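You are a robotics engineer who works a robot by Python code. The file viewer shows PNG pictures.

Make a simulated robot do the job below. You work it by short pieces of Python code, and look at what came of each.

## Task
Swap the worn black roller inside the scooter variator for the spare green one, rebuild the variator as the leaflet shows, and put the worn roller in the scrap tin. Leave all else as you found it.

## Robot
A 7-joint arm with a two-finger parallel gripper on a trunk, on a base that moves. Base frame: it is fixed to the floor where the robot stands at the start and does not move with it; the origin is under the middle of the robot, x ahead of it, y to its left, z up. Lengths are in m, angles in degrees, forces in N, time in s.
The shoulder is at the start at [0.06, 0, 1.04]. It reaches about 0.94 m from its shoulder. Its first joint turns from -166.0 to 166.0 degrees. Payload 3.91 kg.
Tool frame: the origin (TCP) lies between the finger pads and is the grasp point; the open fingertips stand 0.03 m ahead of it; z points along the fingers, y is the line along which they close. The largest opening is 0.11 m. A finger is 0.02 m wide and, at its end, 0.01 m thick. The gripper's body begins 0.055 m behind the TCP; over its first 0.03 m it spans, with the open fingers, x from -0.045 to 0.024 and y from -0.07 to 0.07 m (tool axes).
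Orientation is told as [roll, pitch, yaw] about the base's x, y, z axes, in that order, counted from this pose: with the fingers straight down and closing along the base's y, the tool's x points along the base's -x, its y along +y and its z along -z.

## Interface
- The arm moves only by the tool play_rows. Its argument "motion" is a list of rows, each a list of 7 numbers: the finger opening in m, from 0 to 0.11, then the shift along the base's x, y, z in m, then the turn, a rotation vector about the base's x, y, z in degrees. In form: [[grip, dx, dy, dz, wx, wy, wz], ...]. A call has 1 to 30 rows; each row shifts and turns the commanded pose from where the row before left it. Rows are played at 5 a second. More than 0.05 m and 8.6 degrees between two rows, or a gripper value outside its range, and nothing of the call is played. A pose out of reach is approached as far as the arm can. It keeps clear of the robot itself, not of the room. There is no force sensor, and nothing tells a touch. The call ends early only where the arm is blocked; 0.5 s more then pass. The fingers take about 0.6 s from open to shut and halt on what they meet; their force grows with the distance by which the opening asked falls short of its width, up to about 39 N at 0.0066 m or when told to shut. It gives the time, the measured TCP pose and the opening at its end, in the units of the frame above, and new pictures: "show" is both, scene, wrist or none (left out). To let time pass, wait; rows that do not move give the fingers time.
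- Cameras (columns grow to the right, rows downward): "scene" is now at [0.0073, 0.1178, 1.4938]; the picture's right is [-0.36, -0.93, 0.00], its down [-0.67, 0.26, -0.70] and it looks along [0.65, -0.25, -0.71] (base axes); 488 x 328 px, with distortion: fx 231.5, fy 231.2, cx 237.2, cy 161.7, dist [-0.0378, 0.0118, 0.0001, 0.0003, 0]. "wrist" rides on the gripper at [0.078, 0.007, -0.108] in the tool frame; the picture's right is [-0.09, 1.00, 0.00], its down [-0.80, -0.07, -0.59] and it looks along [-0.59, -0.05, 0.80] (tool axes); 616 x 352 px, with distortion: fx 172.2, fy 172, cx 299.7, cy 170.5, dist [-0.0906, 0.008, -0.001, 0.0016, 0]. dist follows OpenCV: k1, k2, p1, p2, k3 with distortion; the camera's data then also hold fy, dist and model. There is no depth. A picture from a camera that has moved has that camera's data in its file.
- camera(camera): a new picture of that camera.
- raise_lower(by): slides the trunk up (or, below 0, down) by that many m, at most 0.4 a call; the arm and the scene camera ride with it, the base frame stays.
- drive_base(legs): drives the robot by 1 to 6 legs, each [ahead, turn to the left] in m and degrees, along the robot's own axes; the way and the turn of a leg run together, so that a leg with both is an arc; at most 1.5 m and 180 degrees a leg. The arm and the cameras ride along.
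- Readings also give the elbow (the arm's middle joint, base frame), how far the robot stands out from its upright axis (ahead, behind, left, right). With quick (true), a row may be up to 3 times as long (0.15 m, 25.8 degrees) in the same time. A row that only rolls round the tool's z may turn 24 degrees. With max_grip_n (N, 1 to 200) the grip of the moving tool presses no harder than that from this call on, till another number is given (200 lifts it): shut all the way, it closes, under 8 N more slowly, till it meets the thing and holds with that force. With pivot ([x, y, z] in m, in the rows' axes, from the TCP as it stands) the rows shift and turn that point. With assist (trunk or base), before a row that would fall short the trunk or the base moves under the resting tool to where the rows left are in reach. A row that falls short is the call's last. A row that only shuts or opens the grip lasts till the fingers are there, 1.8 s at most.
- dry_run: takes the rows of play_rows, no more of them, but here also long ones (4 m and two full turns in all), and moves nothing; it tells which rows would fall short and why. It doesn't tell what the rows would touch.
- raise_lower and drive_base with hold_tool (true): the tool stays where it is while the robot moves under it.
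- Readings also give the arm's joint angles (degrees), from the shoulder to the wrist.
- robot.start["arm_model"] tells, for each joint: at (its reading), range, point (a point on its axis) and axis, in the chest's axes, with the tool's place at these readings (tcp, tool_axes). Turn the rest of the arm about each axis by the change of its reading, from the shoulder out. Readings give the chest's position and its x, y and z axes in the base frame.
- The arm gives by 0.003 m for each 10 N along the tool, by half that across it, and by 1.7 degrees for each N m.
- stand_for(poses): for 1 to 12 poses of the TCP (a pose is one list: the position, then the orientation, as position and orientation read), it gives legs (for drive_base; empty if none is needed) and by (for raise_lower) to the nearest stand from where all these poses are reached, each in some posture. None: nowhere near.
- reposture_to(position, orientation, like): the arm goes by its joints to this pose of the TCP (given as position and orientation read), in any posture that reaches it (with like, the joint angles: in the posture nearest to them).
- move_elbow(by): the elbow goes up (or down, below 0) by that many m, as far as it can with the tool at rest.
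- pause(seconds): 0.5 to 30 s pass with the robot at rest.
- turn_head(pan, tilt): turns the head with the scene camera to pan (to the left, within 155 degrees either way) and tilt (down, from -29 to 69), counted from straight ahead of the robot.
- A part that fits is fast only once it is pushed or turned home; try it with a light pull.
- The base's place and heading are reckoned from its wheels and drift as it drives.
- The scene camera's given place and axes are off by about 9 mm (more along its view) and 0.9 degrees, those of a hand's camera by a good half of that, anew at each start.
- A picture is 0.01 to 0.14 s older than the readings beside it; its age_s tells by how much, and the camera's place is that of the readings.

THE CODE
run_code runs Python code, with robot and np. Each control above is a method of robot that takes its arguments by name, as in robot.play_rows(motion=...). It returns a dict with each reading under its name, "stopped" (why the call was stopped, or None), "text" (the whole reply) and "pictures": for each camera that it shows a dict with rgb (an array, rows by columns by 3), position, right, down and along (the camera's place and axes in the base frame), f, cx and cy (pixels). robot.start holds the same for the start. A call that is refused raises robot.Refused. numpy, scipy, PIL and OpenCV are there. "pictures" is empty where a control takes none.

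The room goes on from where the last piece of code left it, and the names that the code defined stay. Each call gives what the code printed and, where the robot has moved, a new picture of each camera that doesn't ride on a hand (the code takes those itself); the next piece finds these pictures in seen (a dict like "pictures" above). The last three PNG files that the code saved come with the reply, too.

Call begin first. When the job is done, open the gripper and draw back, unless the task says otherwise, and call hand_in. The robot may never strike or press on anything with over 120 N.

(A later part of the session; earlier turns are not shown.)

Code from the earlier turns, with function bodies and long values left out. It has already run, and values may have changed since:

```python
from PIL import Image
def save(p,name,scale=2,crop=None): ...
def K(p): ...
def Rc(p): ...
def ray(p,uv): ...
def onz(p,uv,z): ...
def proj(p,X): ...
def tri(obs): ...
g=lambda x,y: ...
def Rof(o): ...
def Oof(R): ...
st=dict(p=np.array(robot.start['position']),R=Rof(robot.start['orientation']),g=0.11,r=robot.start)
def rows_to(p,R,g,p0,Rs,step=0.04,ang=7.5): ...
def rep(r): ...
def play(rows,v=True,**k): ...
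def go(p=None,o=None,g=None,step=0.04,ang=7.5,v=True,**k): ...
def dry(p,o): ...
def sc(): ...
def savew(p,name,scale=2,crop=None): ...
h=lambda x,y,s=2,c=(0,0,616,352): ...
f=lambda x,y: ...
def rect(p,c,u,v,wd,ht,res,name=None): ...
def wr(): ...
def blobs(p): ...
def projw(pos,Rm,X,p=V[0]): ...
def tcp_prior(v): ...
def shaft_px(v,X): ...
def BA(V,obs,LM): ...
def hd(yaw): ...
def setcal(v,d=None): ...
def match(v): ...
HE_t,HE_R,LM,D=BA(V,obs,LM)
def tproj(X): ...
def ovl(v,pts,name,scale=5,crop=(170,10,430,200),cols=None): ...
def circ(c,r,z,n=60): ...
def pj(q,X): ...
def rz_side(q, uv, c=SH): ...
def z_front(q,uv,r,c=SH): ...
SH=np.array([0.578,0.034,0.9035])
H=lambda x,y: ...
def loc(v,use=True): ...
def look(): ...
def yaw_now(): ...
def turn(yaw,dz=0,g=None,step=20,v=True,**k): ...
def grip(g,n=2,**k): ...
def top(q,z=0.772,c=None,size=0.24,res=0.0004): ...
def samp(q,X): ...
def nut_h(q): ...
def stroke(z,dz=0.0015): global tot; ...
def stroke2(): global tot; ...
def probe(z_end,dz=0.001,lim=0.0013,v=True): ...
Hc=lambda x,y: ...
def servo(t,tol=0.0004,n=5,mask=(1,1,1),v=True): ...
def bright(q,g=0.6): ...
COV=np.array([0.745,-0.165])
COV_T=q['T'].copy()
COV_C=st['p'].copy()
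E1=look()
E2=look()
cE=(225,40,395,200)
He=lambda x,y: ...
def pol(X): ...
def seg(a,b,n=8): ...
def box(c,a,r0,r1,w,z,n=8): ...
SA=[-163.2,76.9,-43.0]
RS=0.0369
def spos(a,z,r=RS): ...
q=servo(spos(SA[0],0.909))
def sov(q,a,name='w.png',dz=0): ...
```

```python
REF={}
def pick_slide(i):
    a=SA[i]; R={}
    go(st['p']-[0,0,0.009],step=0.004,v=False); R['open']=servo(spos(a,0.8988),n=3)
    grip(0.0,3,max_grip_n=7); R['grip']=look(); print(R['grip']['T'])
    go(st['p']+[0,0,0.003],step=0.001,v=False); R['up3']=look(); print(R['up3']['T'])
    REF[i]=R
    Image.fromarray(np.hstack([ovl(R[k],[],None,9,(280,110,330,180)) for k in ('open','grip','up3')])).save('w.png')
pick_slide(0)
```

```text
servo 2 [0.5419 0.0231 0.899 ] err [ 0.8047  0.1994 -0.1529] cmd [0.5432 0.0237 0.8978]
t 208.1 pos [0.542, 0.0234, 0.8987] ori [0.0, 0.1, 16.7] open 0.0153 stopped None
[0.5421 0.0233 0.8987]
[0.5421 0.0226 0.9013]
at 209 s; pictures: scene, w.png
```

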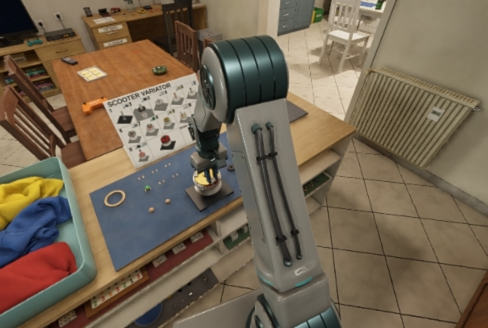

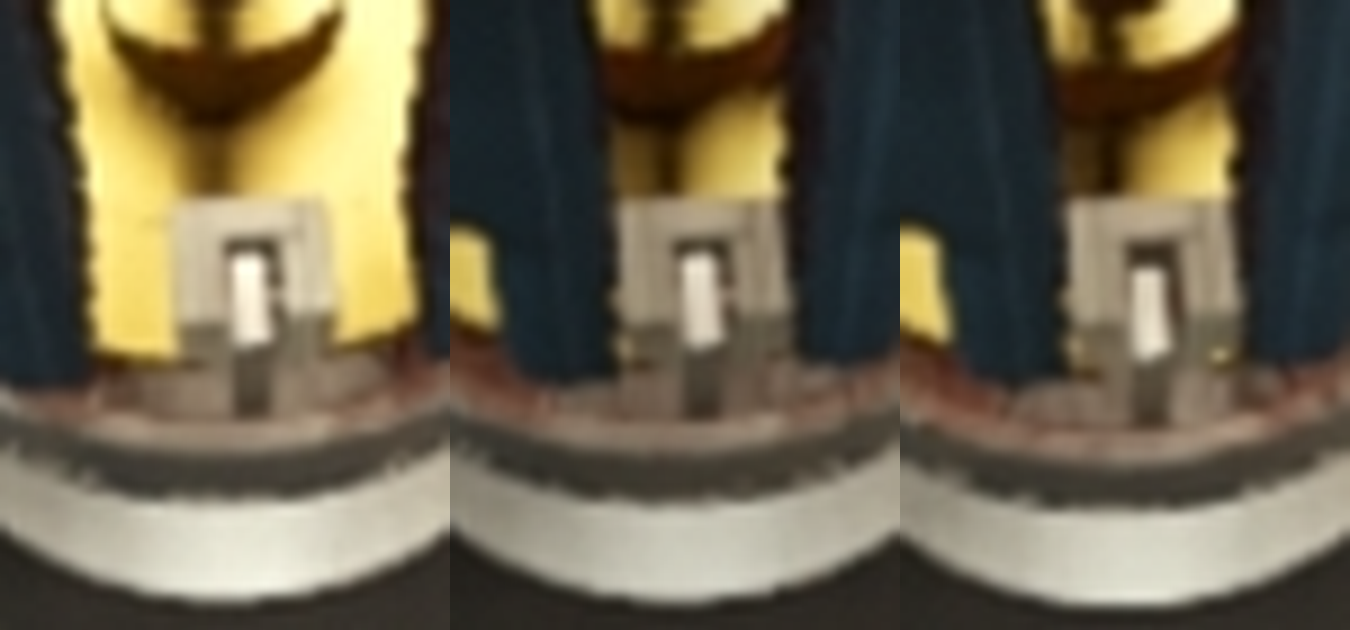

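```python
PK=[np.array([0.520,0.185]),np.array([0.503,0.245]),np.array([0.486,0.305])]
def lift_slide(i):
    R=REF[i]; go(st['p']+[0,0,0.011],step=0.002,v=False); R['up14']=look(); print(R['up14']['T'])
    go(st['p']+[0,0,0.04],step=0.01,v=False)
lift_slide(0)
go([*PK[0],0.95],step=0.03,v=False); go([*PK[0],0.83],step=0.03,v=False); go([*PK[0],0.808],step=0.01); q=look(); print(q['T'],q.get('n'))
def tbox(x0,x1,w,z,n=6):
    P=np.array([[x0,-w/2,z],[x0,w/2,z],[x1,w/2,z],[x1,-w/2,z]]); return np.vstack([seg(P[i],P[(i+1)%4],n) for i in range(4)])
Image.fromarray(np.hstack([ovl(REF[0]['up14'],[],None,14,(280,115,330,180)),ovl(bright(q,.8),[tproj(tbox(-.0073,.006,.0153,.024)),tproj([[.006,y,z] for y in(-.0045,.0045) for z in (.0317,.034,.036,.038,.040)])],None,14,(280,115,330,180))])).save('w.png')
```

```text
[0.542  0.0223 0.9133]
t 215.7 pos [0.5196, 0.1847, 0.8077] ori [0.0, 0.1, 16.7] open 0.0154 stopped None
[0.5198 0.1842 0.8079] None
at 216 s; pictures: scene, w.png
```

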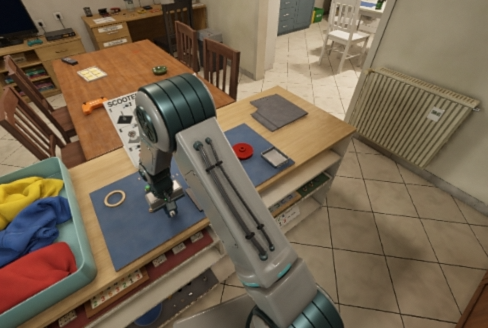

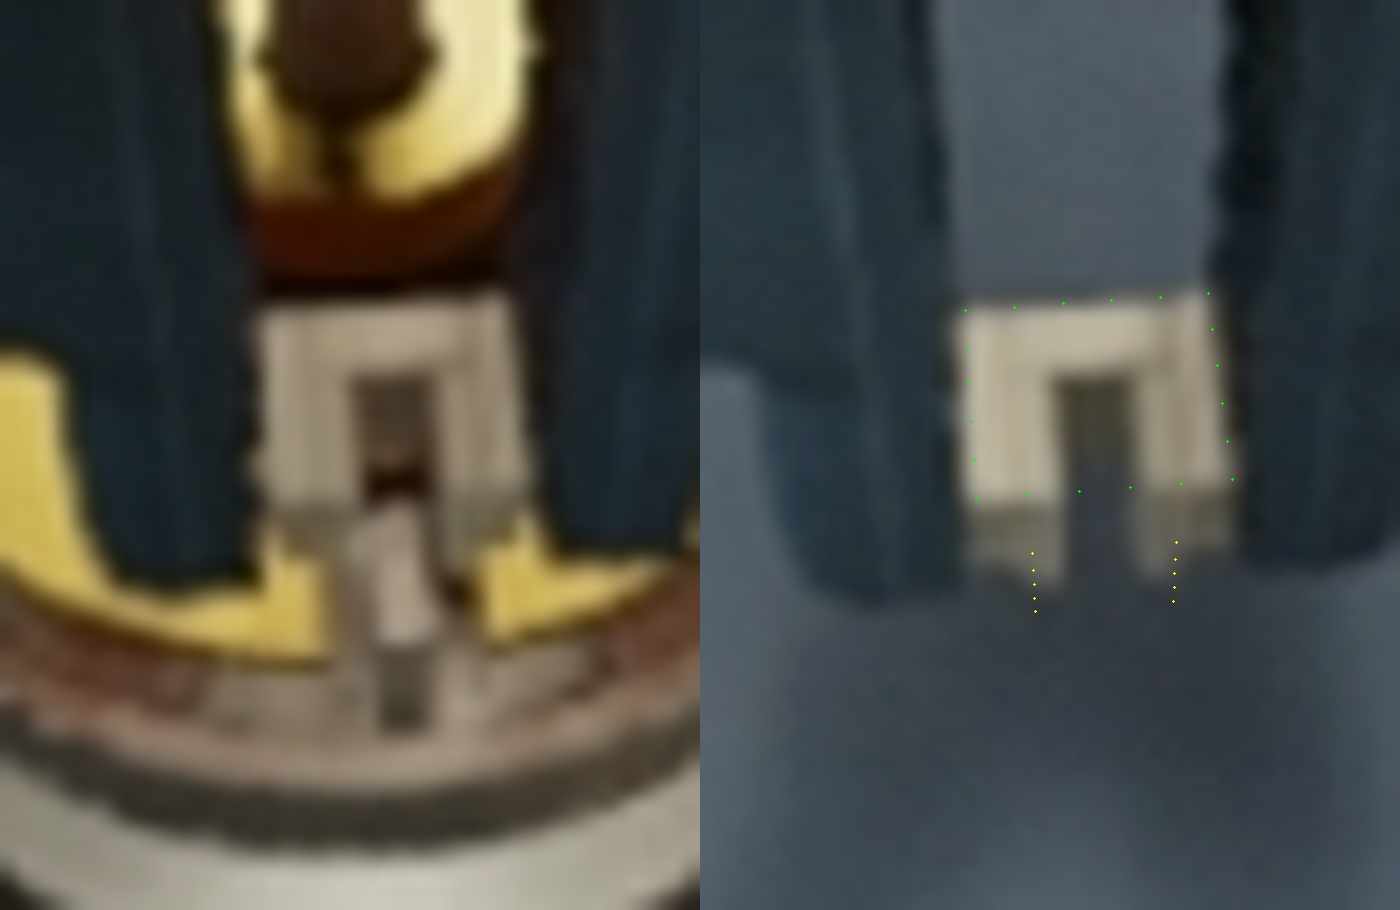

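```python
PKT={}
def park_slide(i):
    go([*PK[i],0.800],step=0.004,v=False); q=probe(0.7945,lim=0.0013); PKT[i]=(q,st['p'].copy())
    grip(0.03,2,v=False); qa=look(); go(st['p']+[0,0,0.02],step=0.007,v=False); qb=look()
    return np.hstack([ovl(bright(x,.8),[],None,9,(280,110,330,170)) for x in (q,qa,qb)])
Image.fromarray(park_slide(0)).save('w.png')
def to_slide(i):
    a=SA[i]; yw=(a+180+180)%360-180
    go([st['p'][0],st['p'][1],0.95],v=False); go(spos(a,0.95),v=False); turn(yw,v=False); go(spos(a,0.912),step=0.01,v=False)
    return servo(spos(a,0.909),n=3)
q=to_slide(1); sov(q,SA[1],'w2.png');
```

```text
[(np.float64(0.8), np.float64(0.8012)), (np.float64(0.799), np.float64(0.8005)), (np.float64(0.798), np.float64(0.7994)), (np.float64(0.797), np.float64(0.7992)), (np.float64(0.796), np.float64(0.7977)), (np.float64(0.795), np.float64(0.7976))]
servo 2 [0.5864 0.0704 0.9088] err [-0.0603 -0.4106  0.1931] cmd [0.5885 0.0713 0.908 ]
at 227 s; pictures: scene, w.png, w2.png
```

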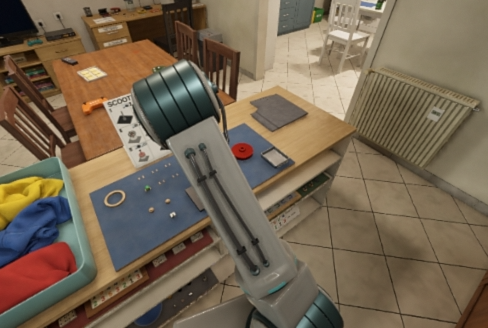

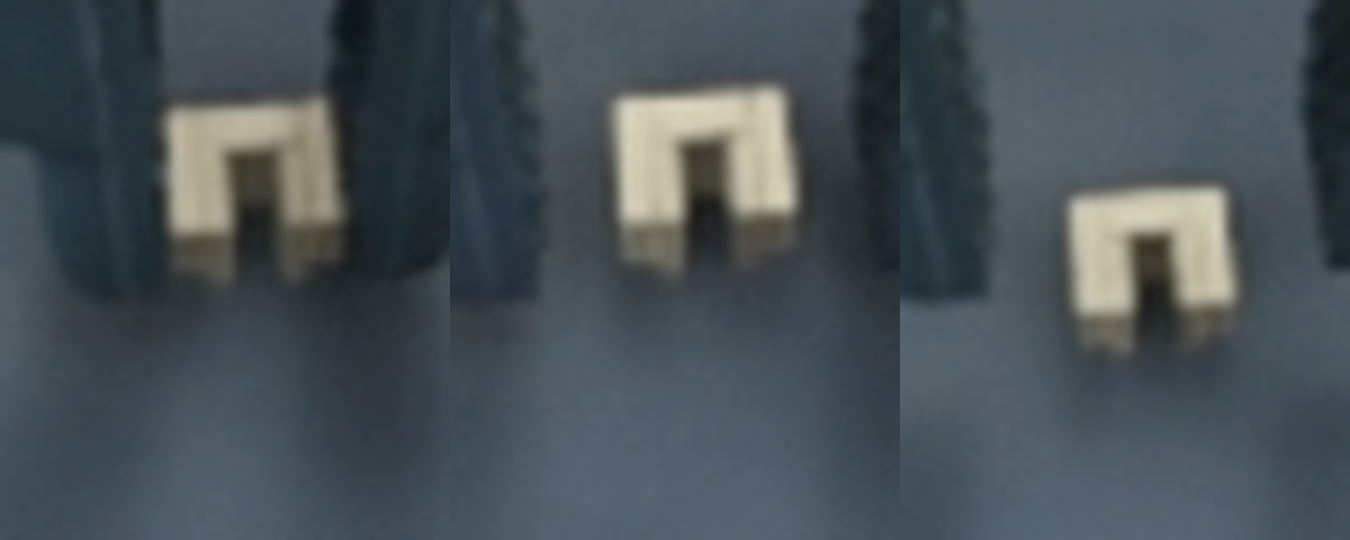

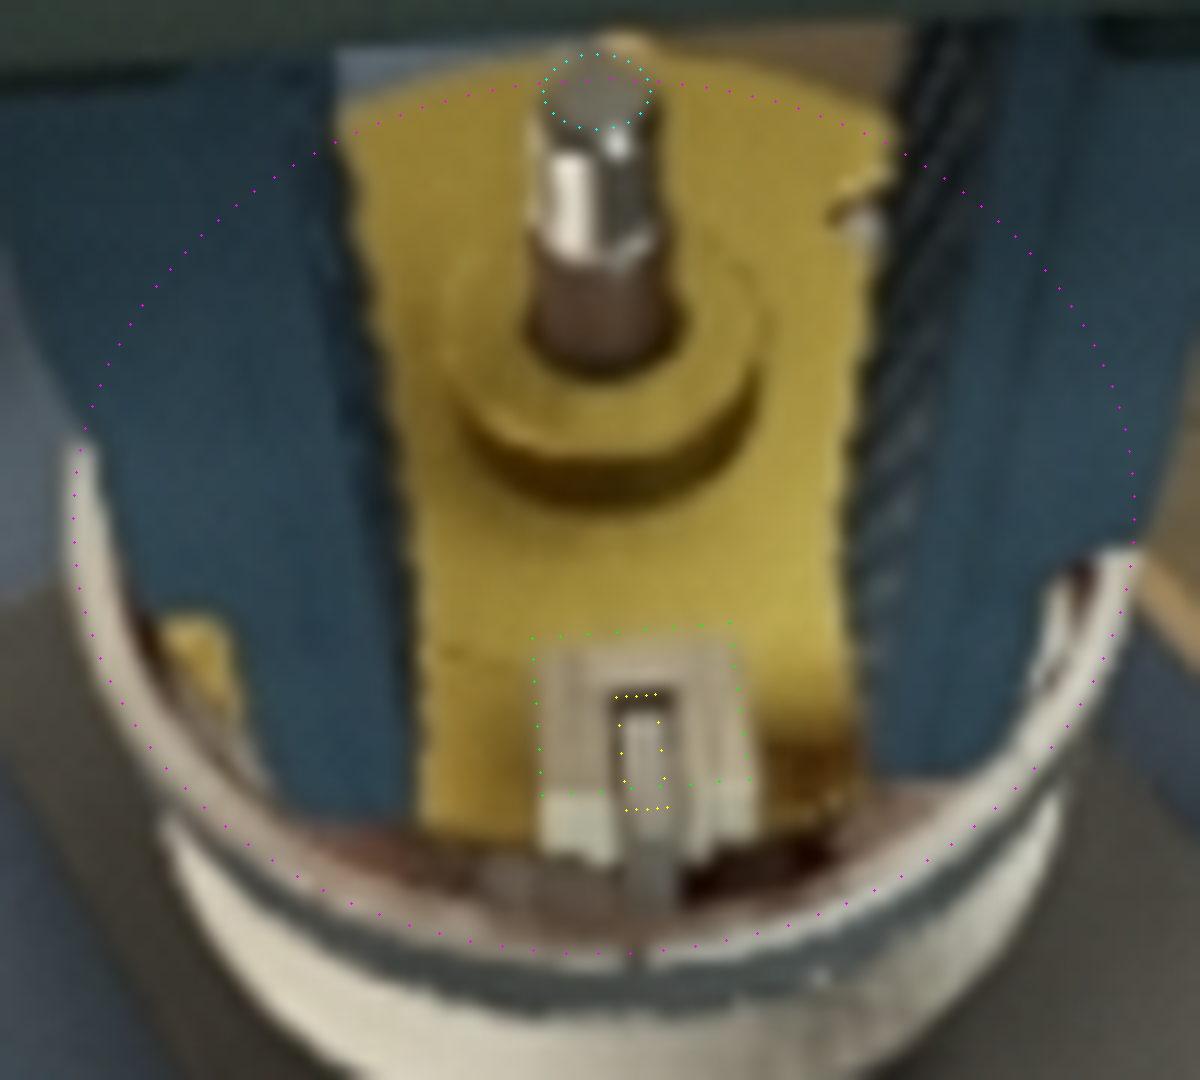

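```python
pick_slide(1)
```

```text
servo 2 [0.5863 0.0696 0.8992] err [ 0.1092  0.386  -0.3846] cmd [0.5883 0.0695 0.8978]
t 230.7 pos [0.5868, 0.0699, 0.8997] ori [-0.1, 0.2, -103.3] open 0.0158 stopped None
[0.5861 0.069  0.899 ]
[0.5862 0.0691 0.9021]
at 232 s; pictures: scene, w.png
```

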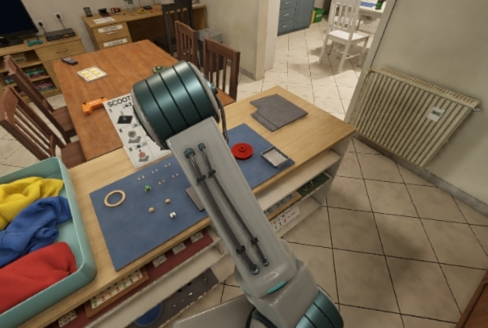

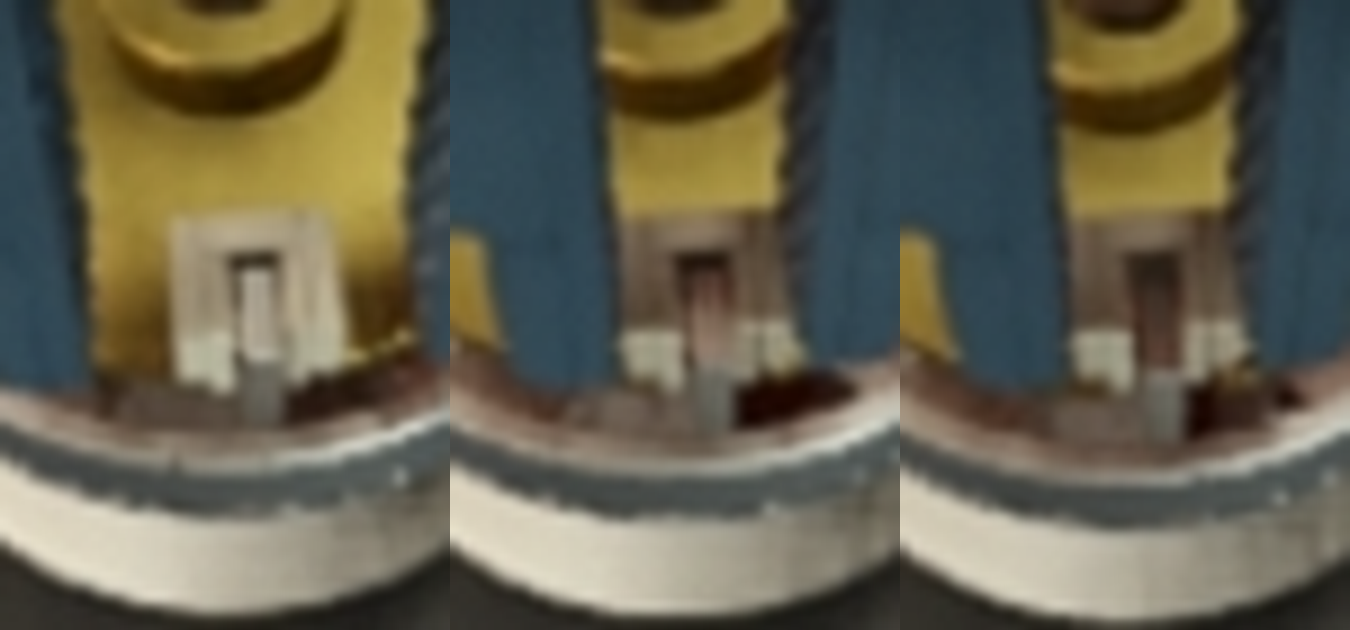

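```python
def park_slide(i):
    turn(16.8,step=15,v=False); go([*PK[i],0.95],step=0.03,v=False); go([*PK[i],0.83],step=0.03,v=False); go([*PK[i],0.805],step=0.01,v=False)
    go([*PK[i],0.800],step=0.003,v=False); q=probe(0.7955,lim=0.0013); PKT[i]=(q,st['p'].copy())
    grip(0.03,2,v=False); qa=look(); go(st['p']+[0,0,0.02],step=0.007,v=False); qb=look()
    return np.hstack([ovl(bright(x,.8),[],None,9,(280,110,330,170)) for x in (q,qa,qb)])
lift_slide(1); Image.fromarray(park_slide(1)).save('w.png')
q=to_slide(2); sov(q,SA[2],'w2.png');
```

```text
[0.5858 0.0701 0.9127]
[(np.float64(0.8), np.float64(0.8015)), (np.float64(0.799), np.float64(0.8007)), (np.float64(0.798), np.float64(0.7992)), (np.float64(0.797), np.float64(0.798)), (np.float64(0.796), np.float64(0.7978))]
servo 2 [0.6045 0.0088 0.9091] err [ 0.5168  0.0563 -0.1486] cmd [0.6062 0.0082 0.9078]
at 253 s; pictures: scene, w.png, w2.png
```

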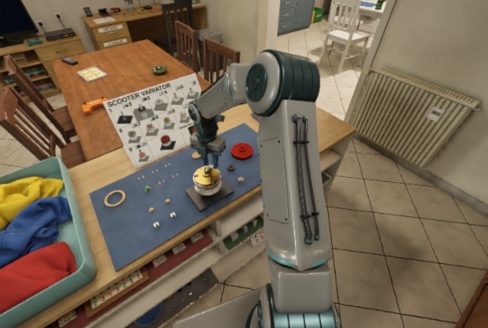

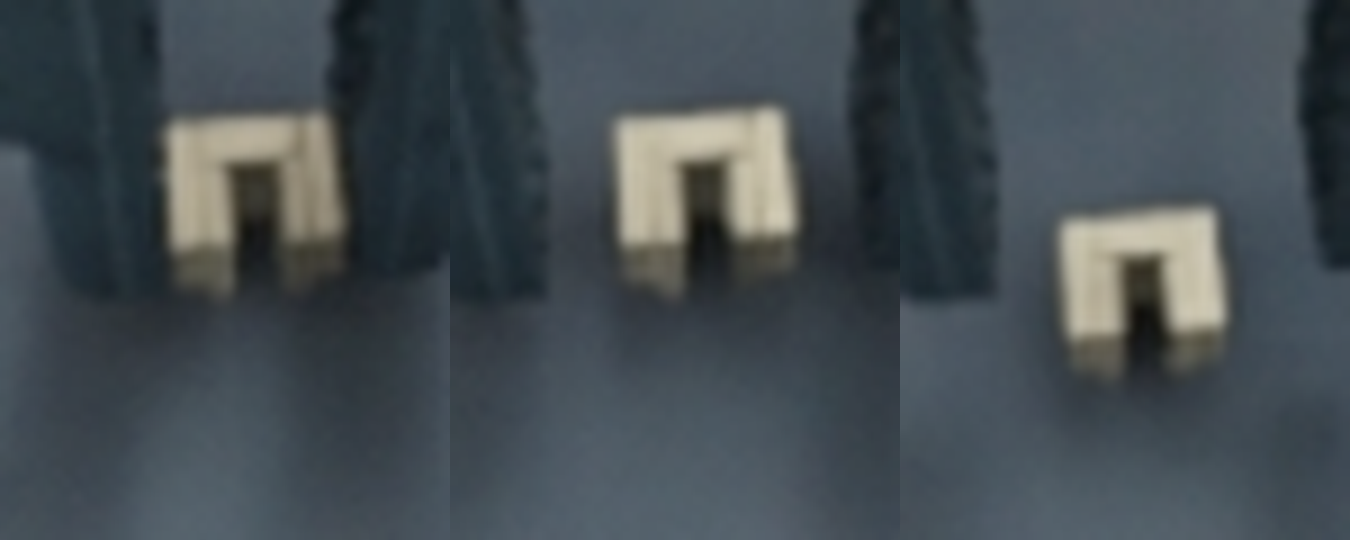

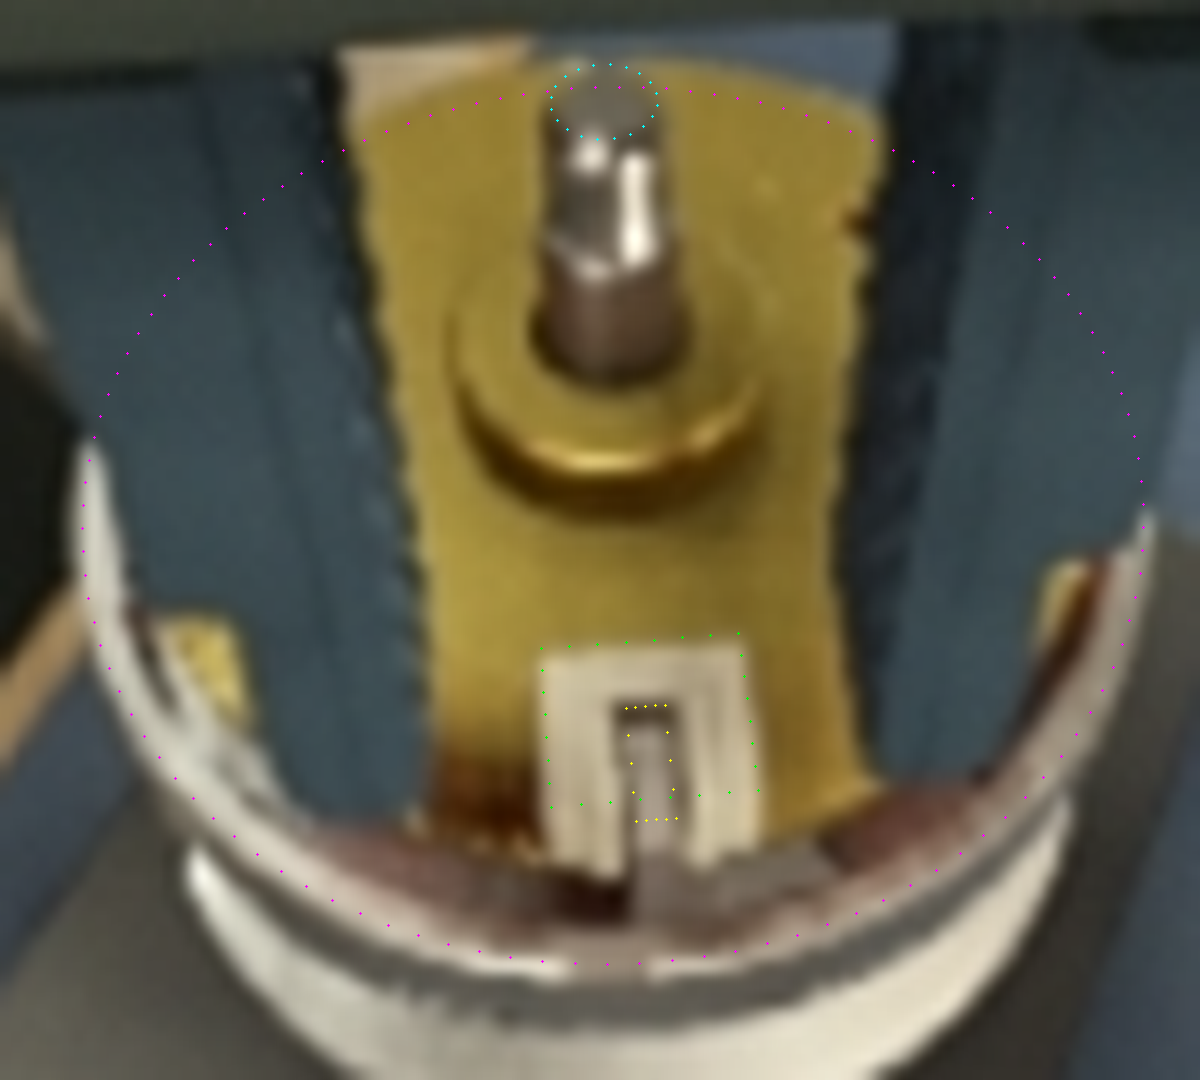

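```python
PK[2]=np.array([0.470,0.203])
pick_slide(2)
if 0.013<st['r']['opening']<0.0175:
    lift_slide(2); Image.fromarray(park_slide(2)).save('w2.png')
```

```text
servo 2 [0.6055 0.0084 0.8989] err [-0.4923  0.4487 -0.1286] cmd [0.6064 0.0086 0.8978]
t 257.1 pos [0.606, 0.0088, 0.8983] ori [0.2, 0.1, 136.8] open 0.0154 stopped None
[0.6057 0.0085 0.8985]
[0.6057 0.009  0.9011]
[0.605  0.0088 0.9115]
[(np.float64(0.8), np.float64(0.8014)), (np.float64(0.799), np.float64(0.8007)), (np.float64(0.798), np.float64(0.7987)), (np.float64(0.797), np.float64(0.7981)), (np.float64(0.796), np.float64(0.7978))]
at 272 s; pictures: scene, w.png, w2.png
```

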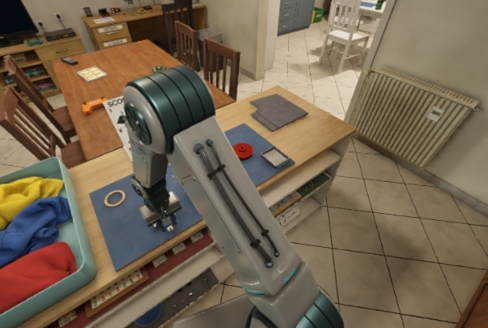

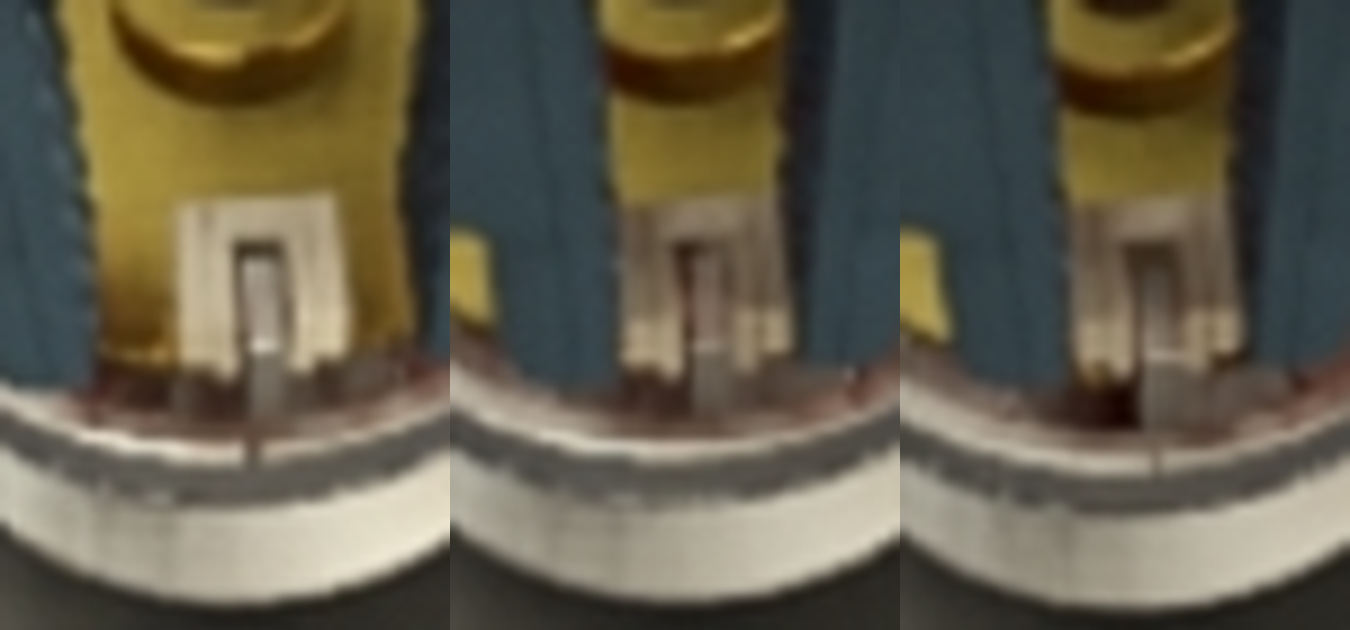

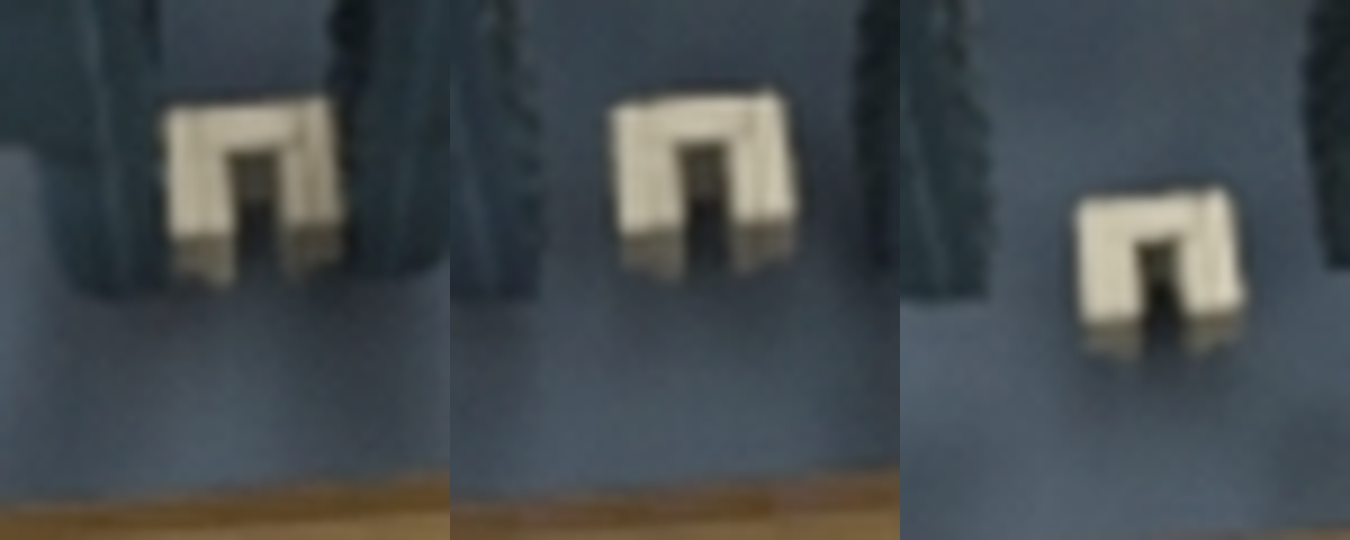

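```python
go([st['p'][0],st['p'][1],0.95],v=False); go([SH[0]+0.03,SH[1]+0.009,0.95],g=0.11,v=False); PL_top=look()
Image.fromarray(top(PL_top,0.867,size=0.11,res=0.00012)).save('w.png')
go([SH[0],SH[1],0.95],g=0.04,v=False); go([SH[0],SH[1],0.902],step=0.01,v=False); PLR={}
PLR['open']=servo([SH[0],SH[1],0.899],n=4)
grip(0.0,2,max_grip_n=20); PLR['grip']=look(); print(PLR['grip']['T'])
go(st['p']+[0,0,0.004],step=0.001,v=False); PLR['up4']=look(); print(PLR['up4']['T'])
Image.fromarray(np.hstack([ovl(PLR[k],[],None,6,(250,70,365,185)) for k in ('grip','up4')])).save('w2.png')
```

```text
servo 3 [0.578  0.0339 0.899 ] err [ 0.0278  0.0629 -0.049 ] cmd [0.5796 0.0343 0.8976]
t 283.1 pos [0.5778, 0.0338, 0.8992] ori [-0.1, 0.0, 16.8] open 0.0276 stopped None
[0.5782 0.0338 0.899 ]
[0.5779 0.0336 0.9018]
at 285 s; pictures: scene, w.png, w2.png
```

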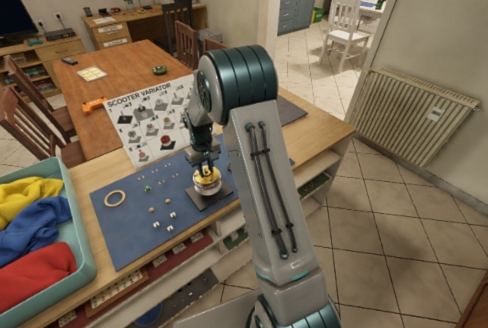

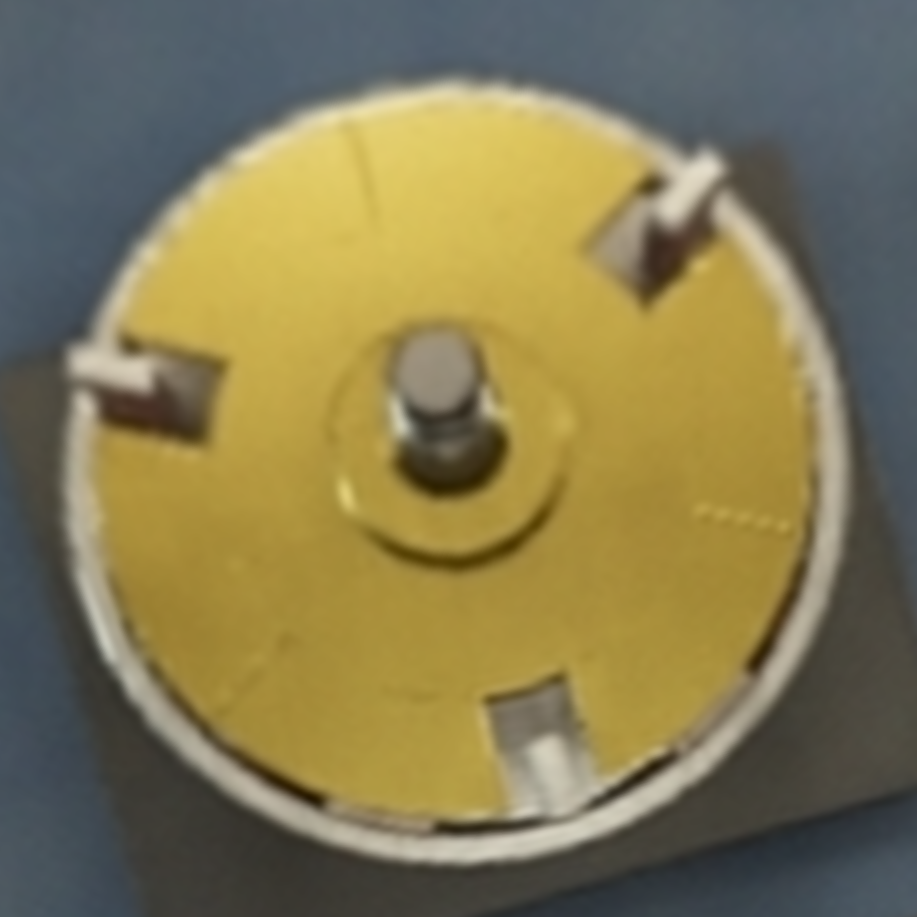

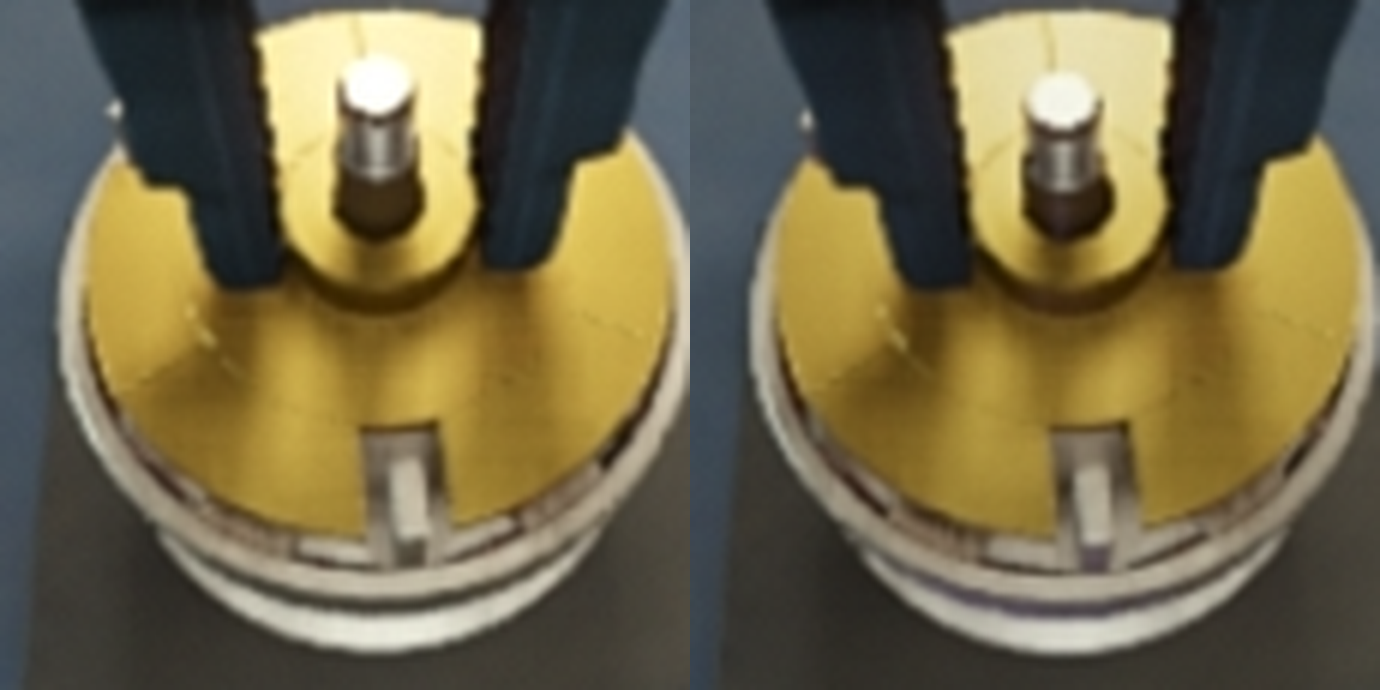

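```python
go(st['p']+[0,0,0.012],step=0.002,v=False); PLR['up16']=look(); go(st['p']+[0,0,0.026],step=0.004,v=False); PLR['up42']=look(); print(PLR['up16']['T'],PLR['up42']['T'])
go(st['p']+[0,0,0.025],step=0.01,v=False)
PLP=np.array([0.772,-0.055])
go([*PLP,st['p'][2]],step=0.025,v=False); go([*PLP,0.84],step=0.025,v=False); go([*PLP,0.812],step=0.006,v=False)
q=probe(0.803,dz=0.002,lim=0.002)
if q['T'][2]-st['p'][2]<0.003: q=probe(0.791,lim=0.0015)
savew(q,'w.png',4,(150,10,460,200))
```

```text
[0.5783 0.0336 0.9133] [0.5785 0.0333 0.9401]
[(np.float64(0.812), np.float64(0.8137)), (np.float64(0.81), np.float64(0.811)), (np.float64(0.808), np.float64(0.809)), (np.float64(0.806), np.float64(0.8072)), (np.float64(0.804), np.float64(0.8053))]
[(np.float64(0.804), np.float64(0.8053)), (np.float64(0.803), np.float64(0.8046)), (np.float64(0.802), np.float64(0.8034)), (np.float64(0.801), np.float64(0.803)), (np.float64(0.8), np.float64(0.8026)), (np.float64(0.799), np.float64(0.801)), (np.float64(0.798), np.float64(0.7989)), (np.float64(0.797), np.float64(0.7989)), (np.float64(0.796), np.float64(0.7976)), (np.float64(0.795), np.float64(0.7975)), (np.float64(0.794), np.float64(0.7974))]
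at 301 s; pictures: scene, w.png
```

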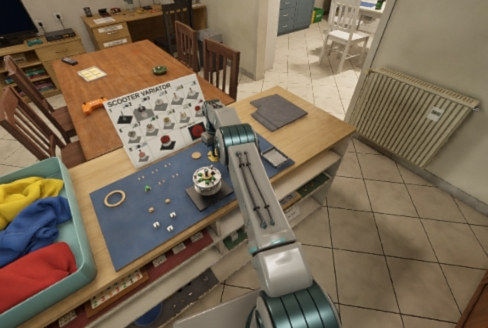

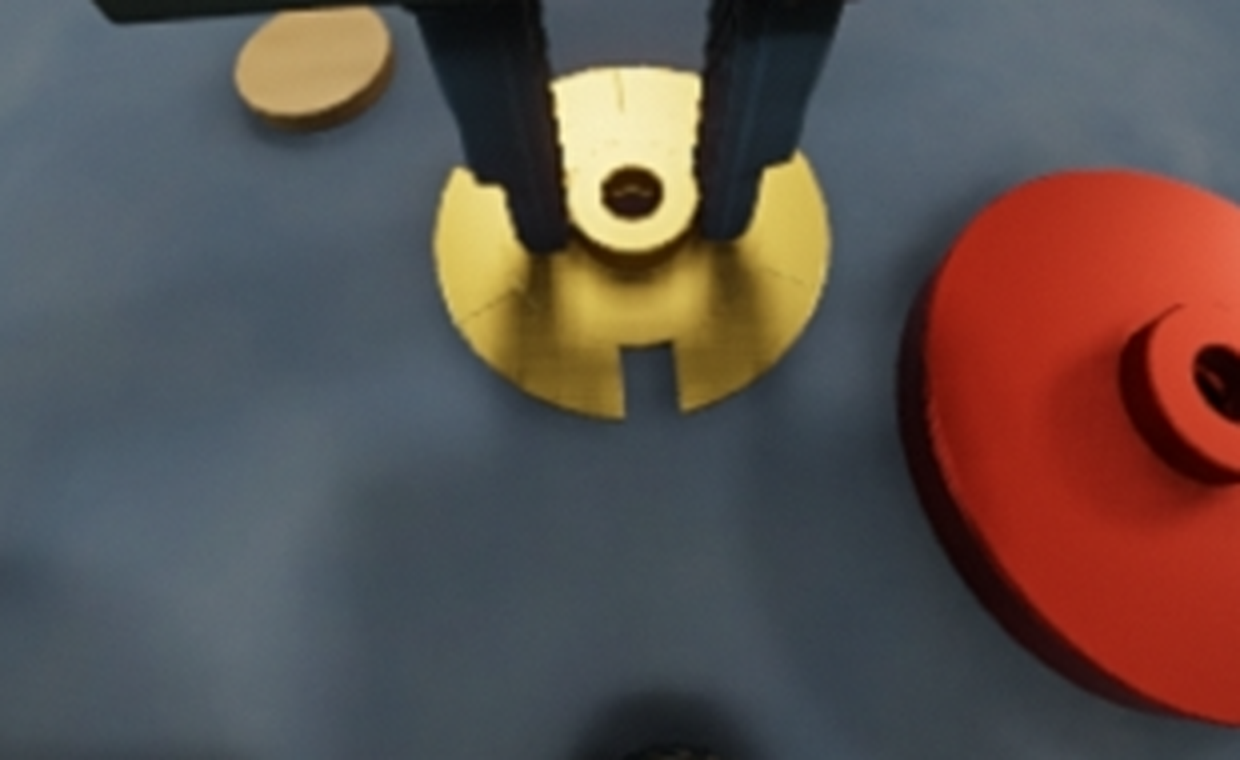

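```python
go(st['p']+[0,0,0.002],v=False); q=look(); PL_T=q['T'].copy(); PL_C=st['p'].copy(); print(PL_T,PL_C)
grip(0.042,2,v=False); PLR['parked']=look(); go(st['p']+[0,0,0.03],step=0.01,v=False); go([*PLP,0.95],v=False)
go([SH[0],SH[1],0.95],g=0.11,v=False)
go(np.array([SH[0],SH[1],0.915])+0.02*hd(16.8),[0,15,16.8],step=0.02); G1=look(); savew(G1,'w.png',10,(240,50,375,180))
go(np.array([SH[0],SH[1],0.92]),[0,-10,16.8],step=0.02,v=False)
go(np.array([SH[0],SH[1],0.905])-0.005*hd(16.8),[0,-25,16.8],step=0.02); G2=look(); savew(G2,'w2.png',10,(240,50,375,180))
```

```text
[ 0.7694 -0.055   0.7975] [ 0.772 -0.055  0.796]
t 307.3 pos [0.5974, 0.0389, 0.9196] ori [-0.1, 15.0, 16.6] open 0.11 stopped None
t 309.4 pos [0.5707, 0.0328, 0.9084] ori [0.0, -24.9, 16.6] open 0.11 stopped None
at 309 s; pictures: scene, w.png, w2.png
```

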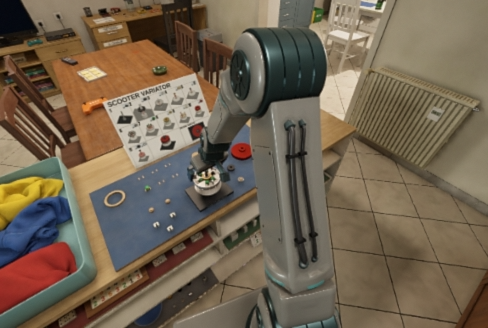

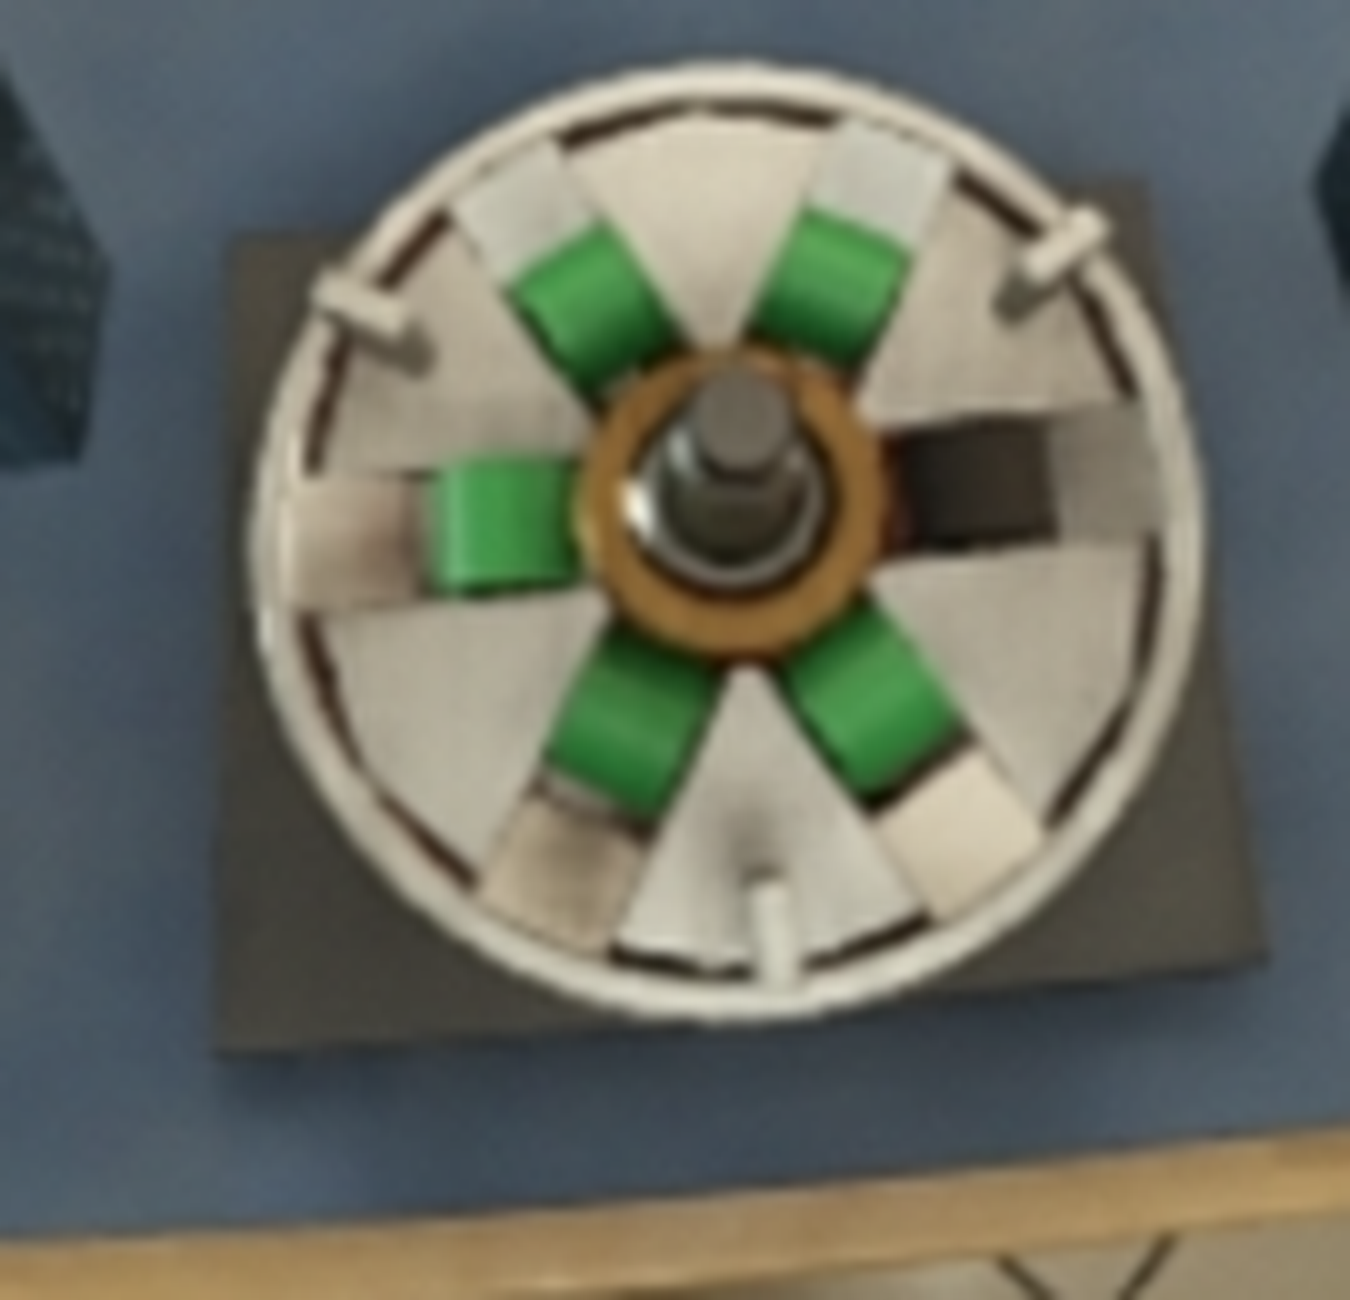

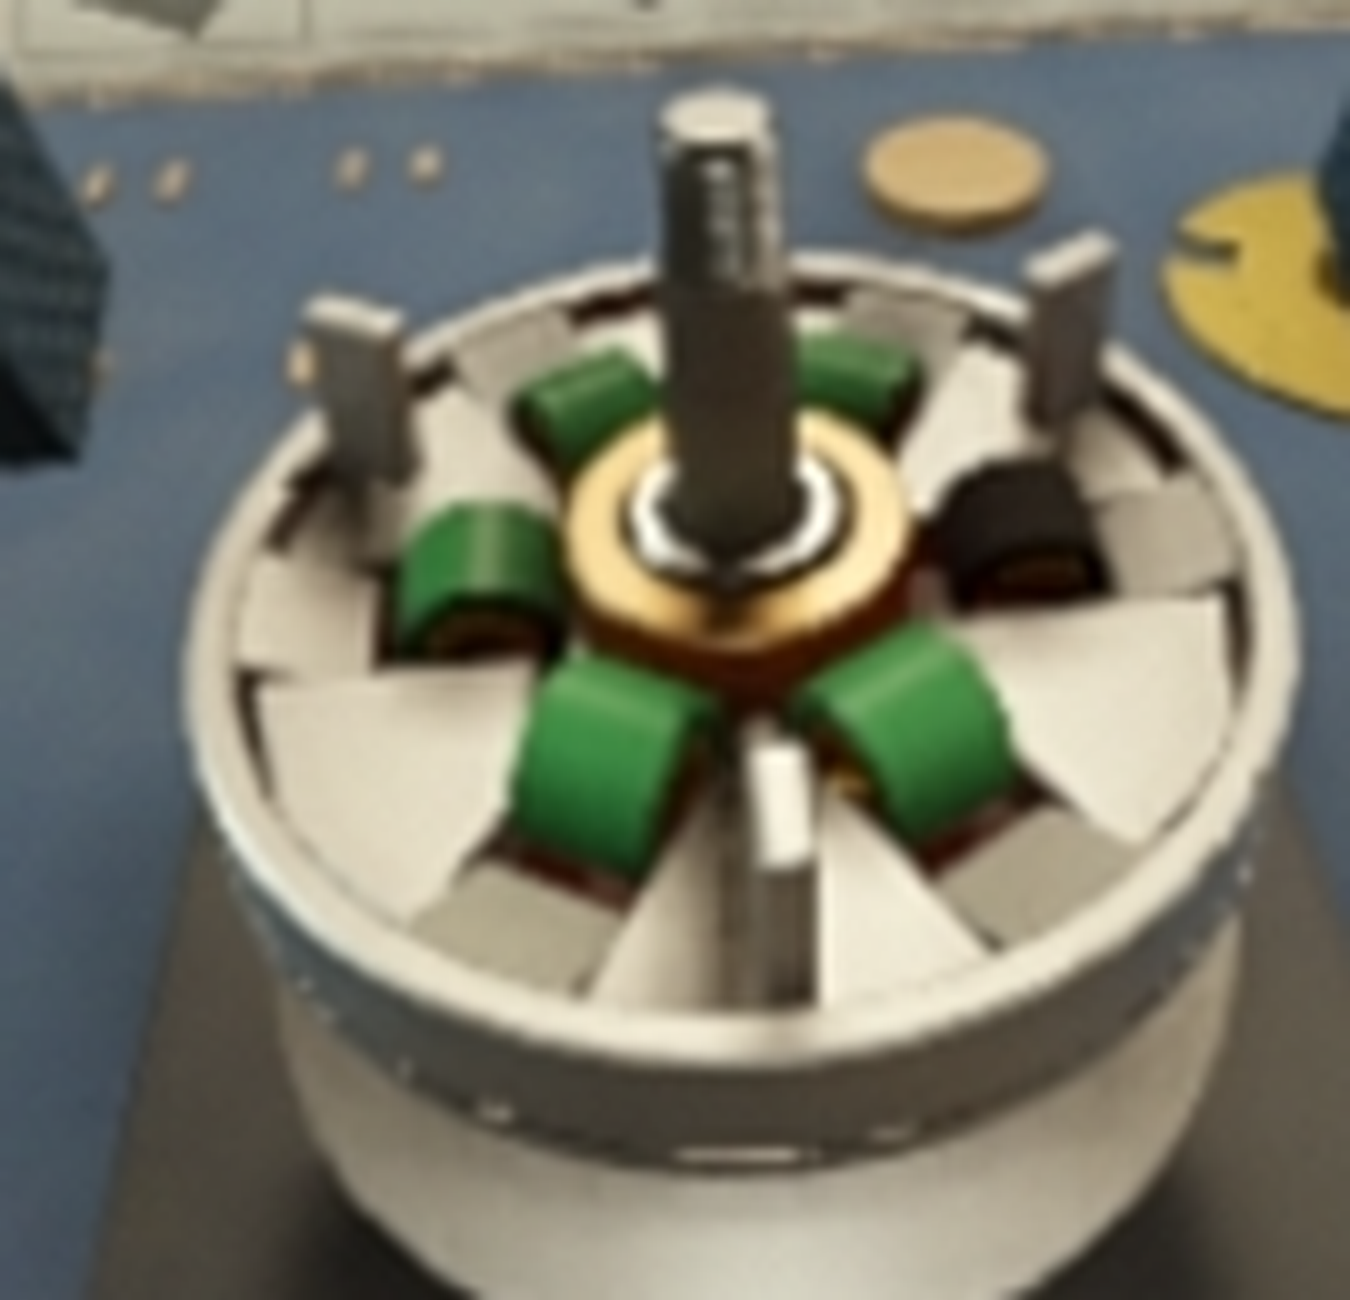

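```python
RA=-73.2
go(np.array([SH[0],SH[1],0.95]),[0,0,16.8],step=0.02,v=False); st['yaw']=16.8; turn(RA+180,v=False)
go(spos(RA,0.915,-0.003),[0,18,RA+180],step=0.02); G3=look(); savew(G3,'w.png',10,(240,50,375,180))
go(spos(RA,0.93,0.02),[0,0,RA+180],step=0.02,v=False)
go(spos(RA,0.897,0.025),[0,-25,RA+180],step=0.02); G4=look(); savew(G4,'w2.png',10,(240,70,375,200))
go(spos(RA,0.93,0.02),[0,0,RA+180],step=0.02,v=False)
```

```text
t 313.1 pos [0.5756, 0.0376, 0.9178] ori [-0.1, 17.9, 106.8] open 0.11 stopped None
t 315.3 pos [0.5839, 0.0103, 0.8992] ori [0.1, -25.1, 106.7] open 0.11 stopped None
at 316 s; pictures: scene, w.png, w2.png
```

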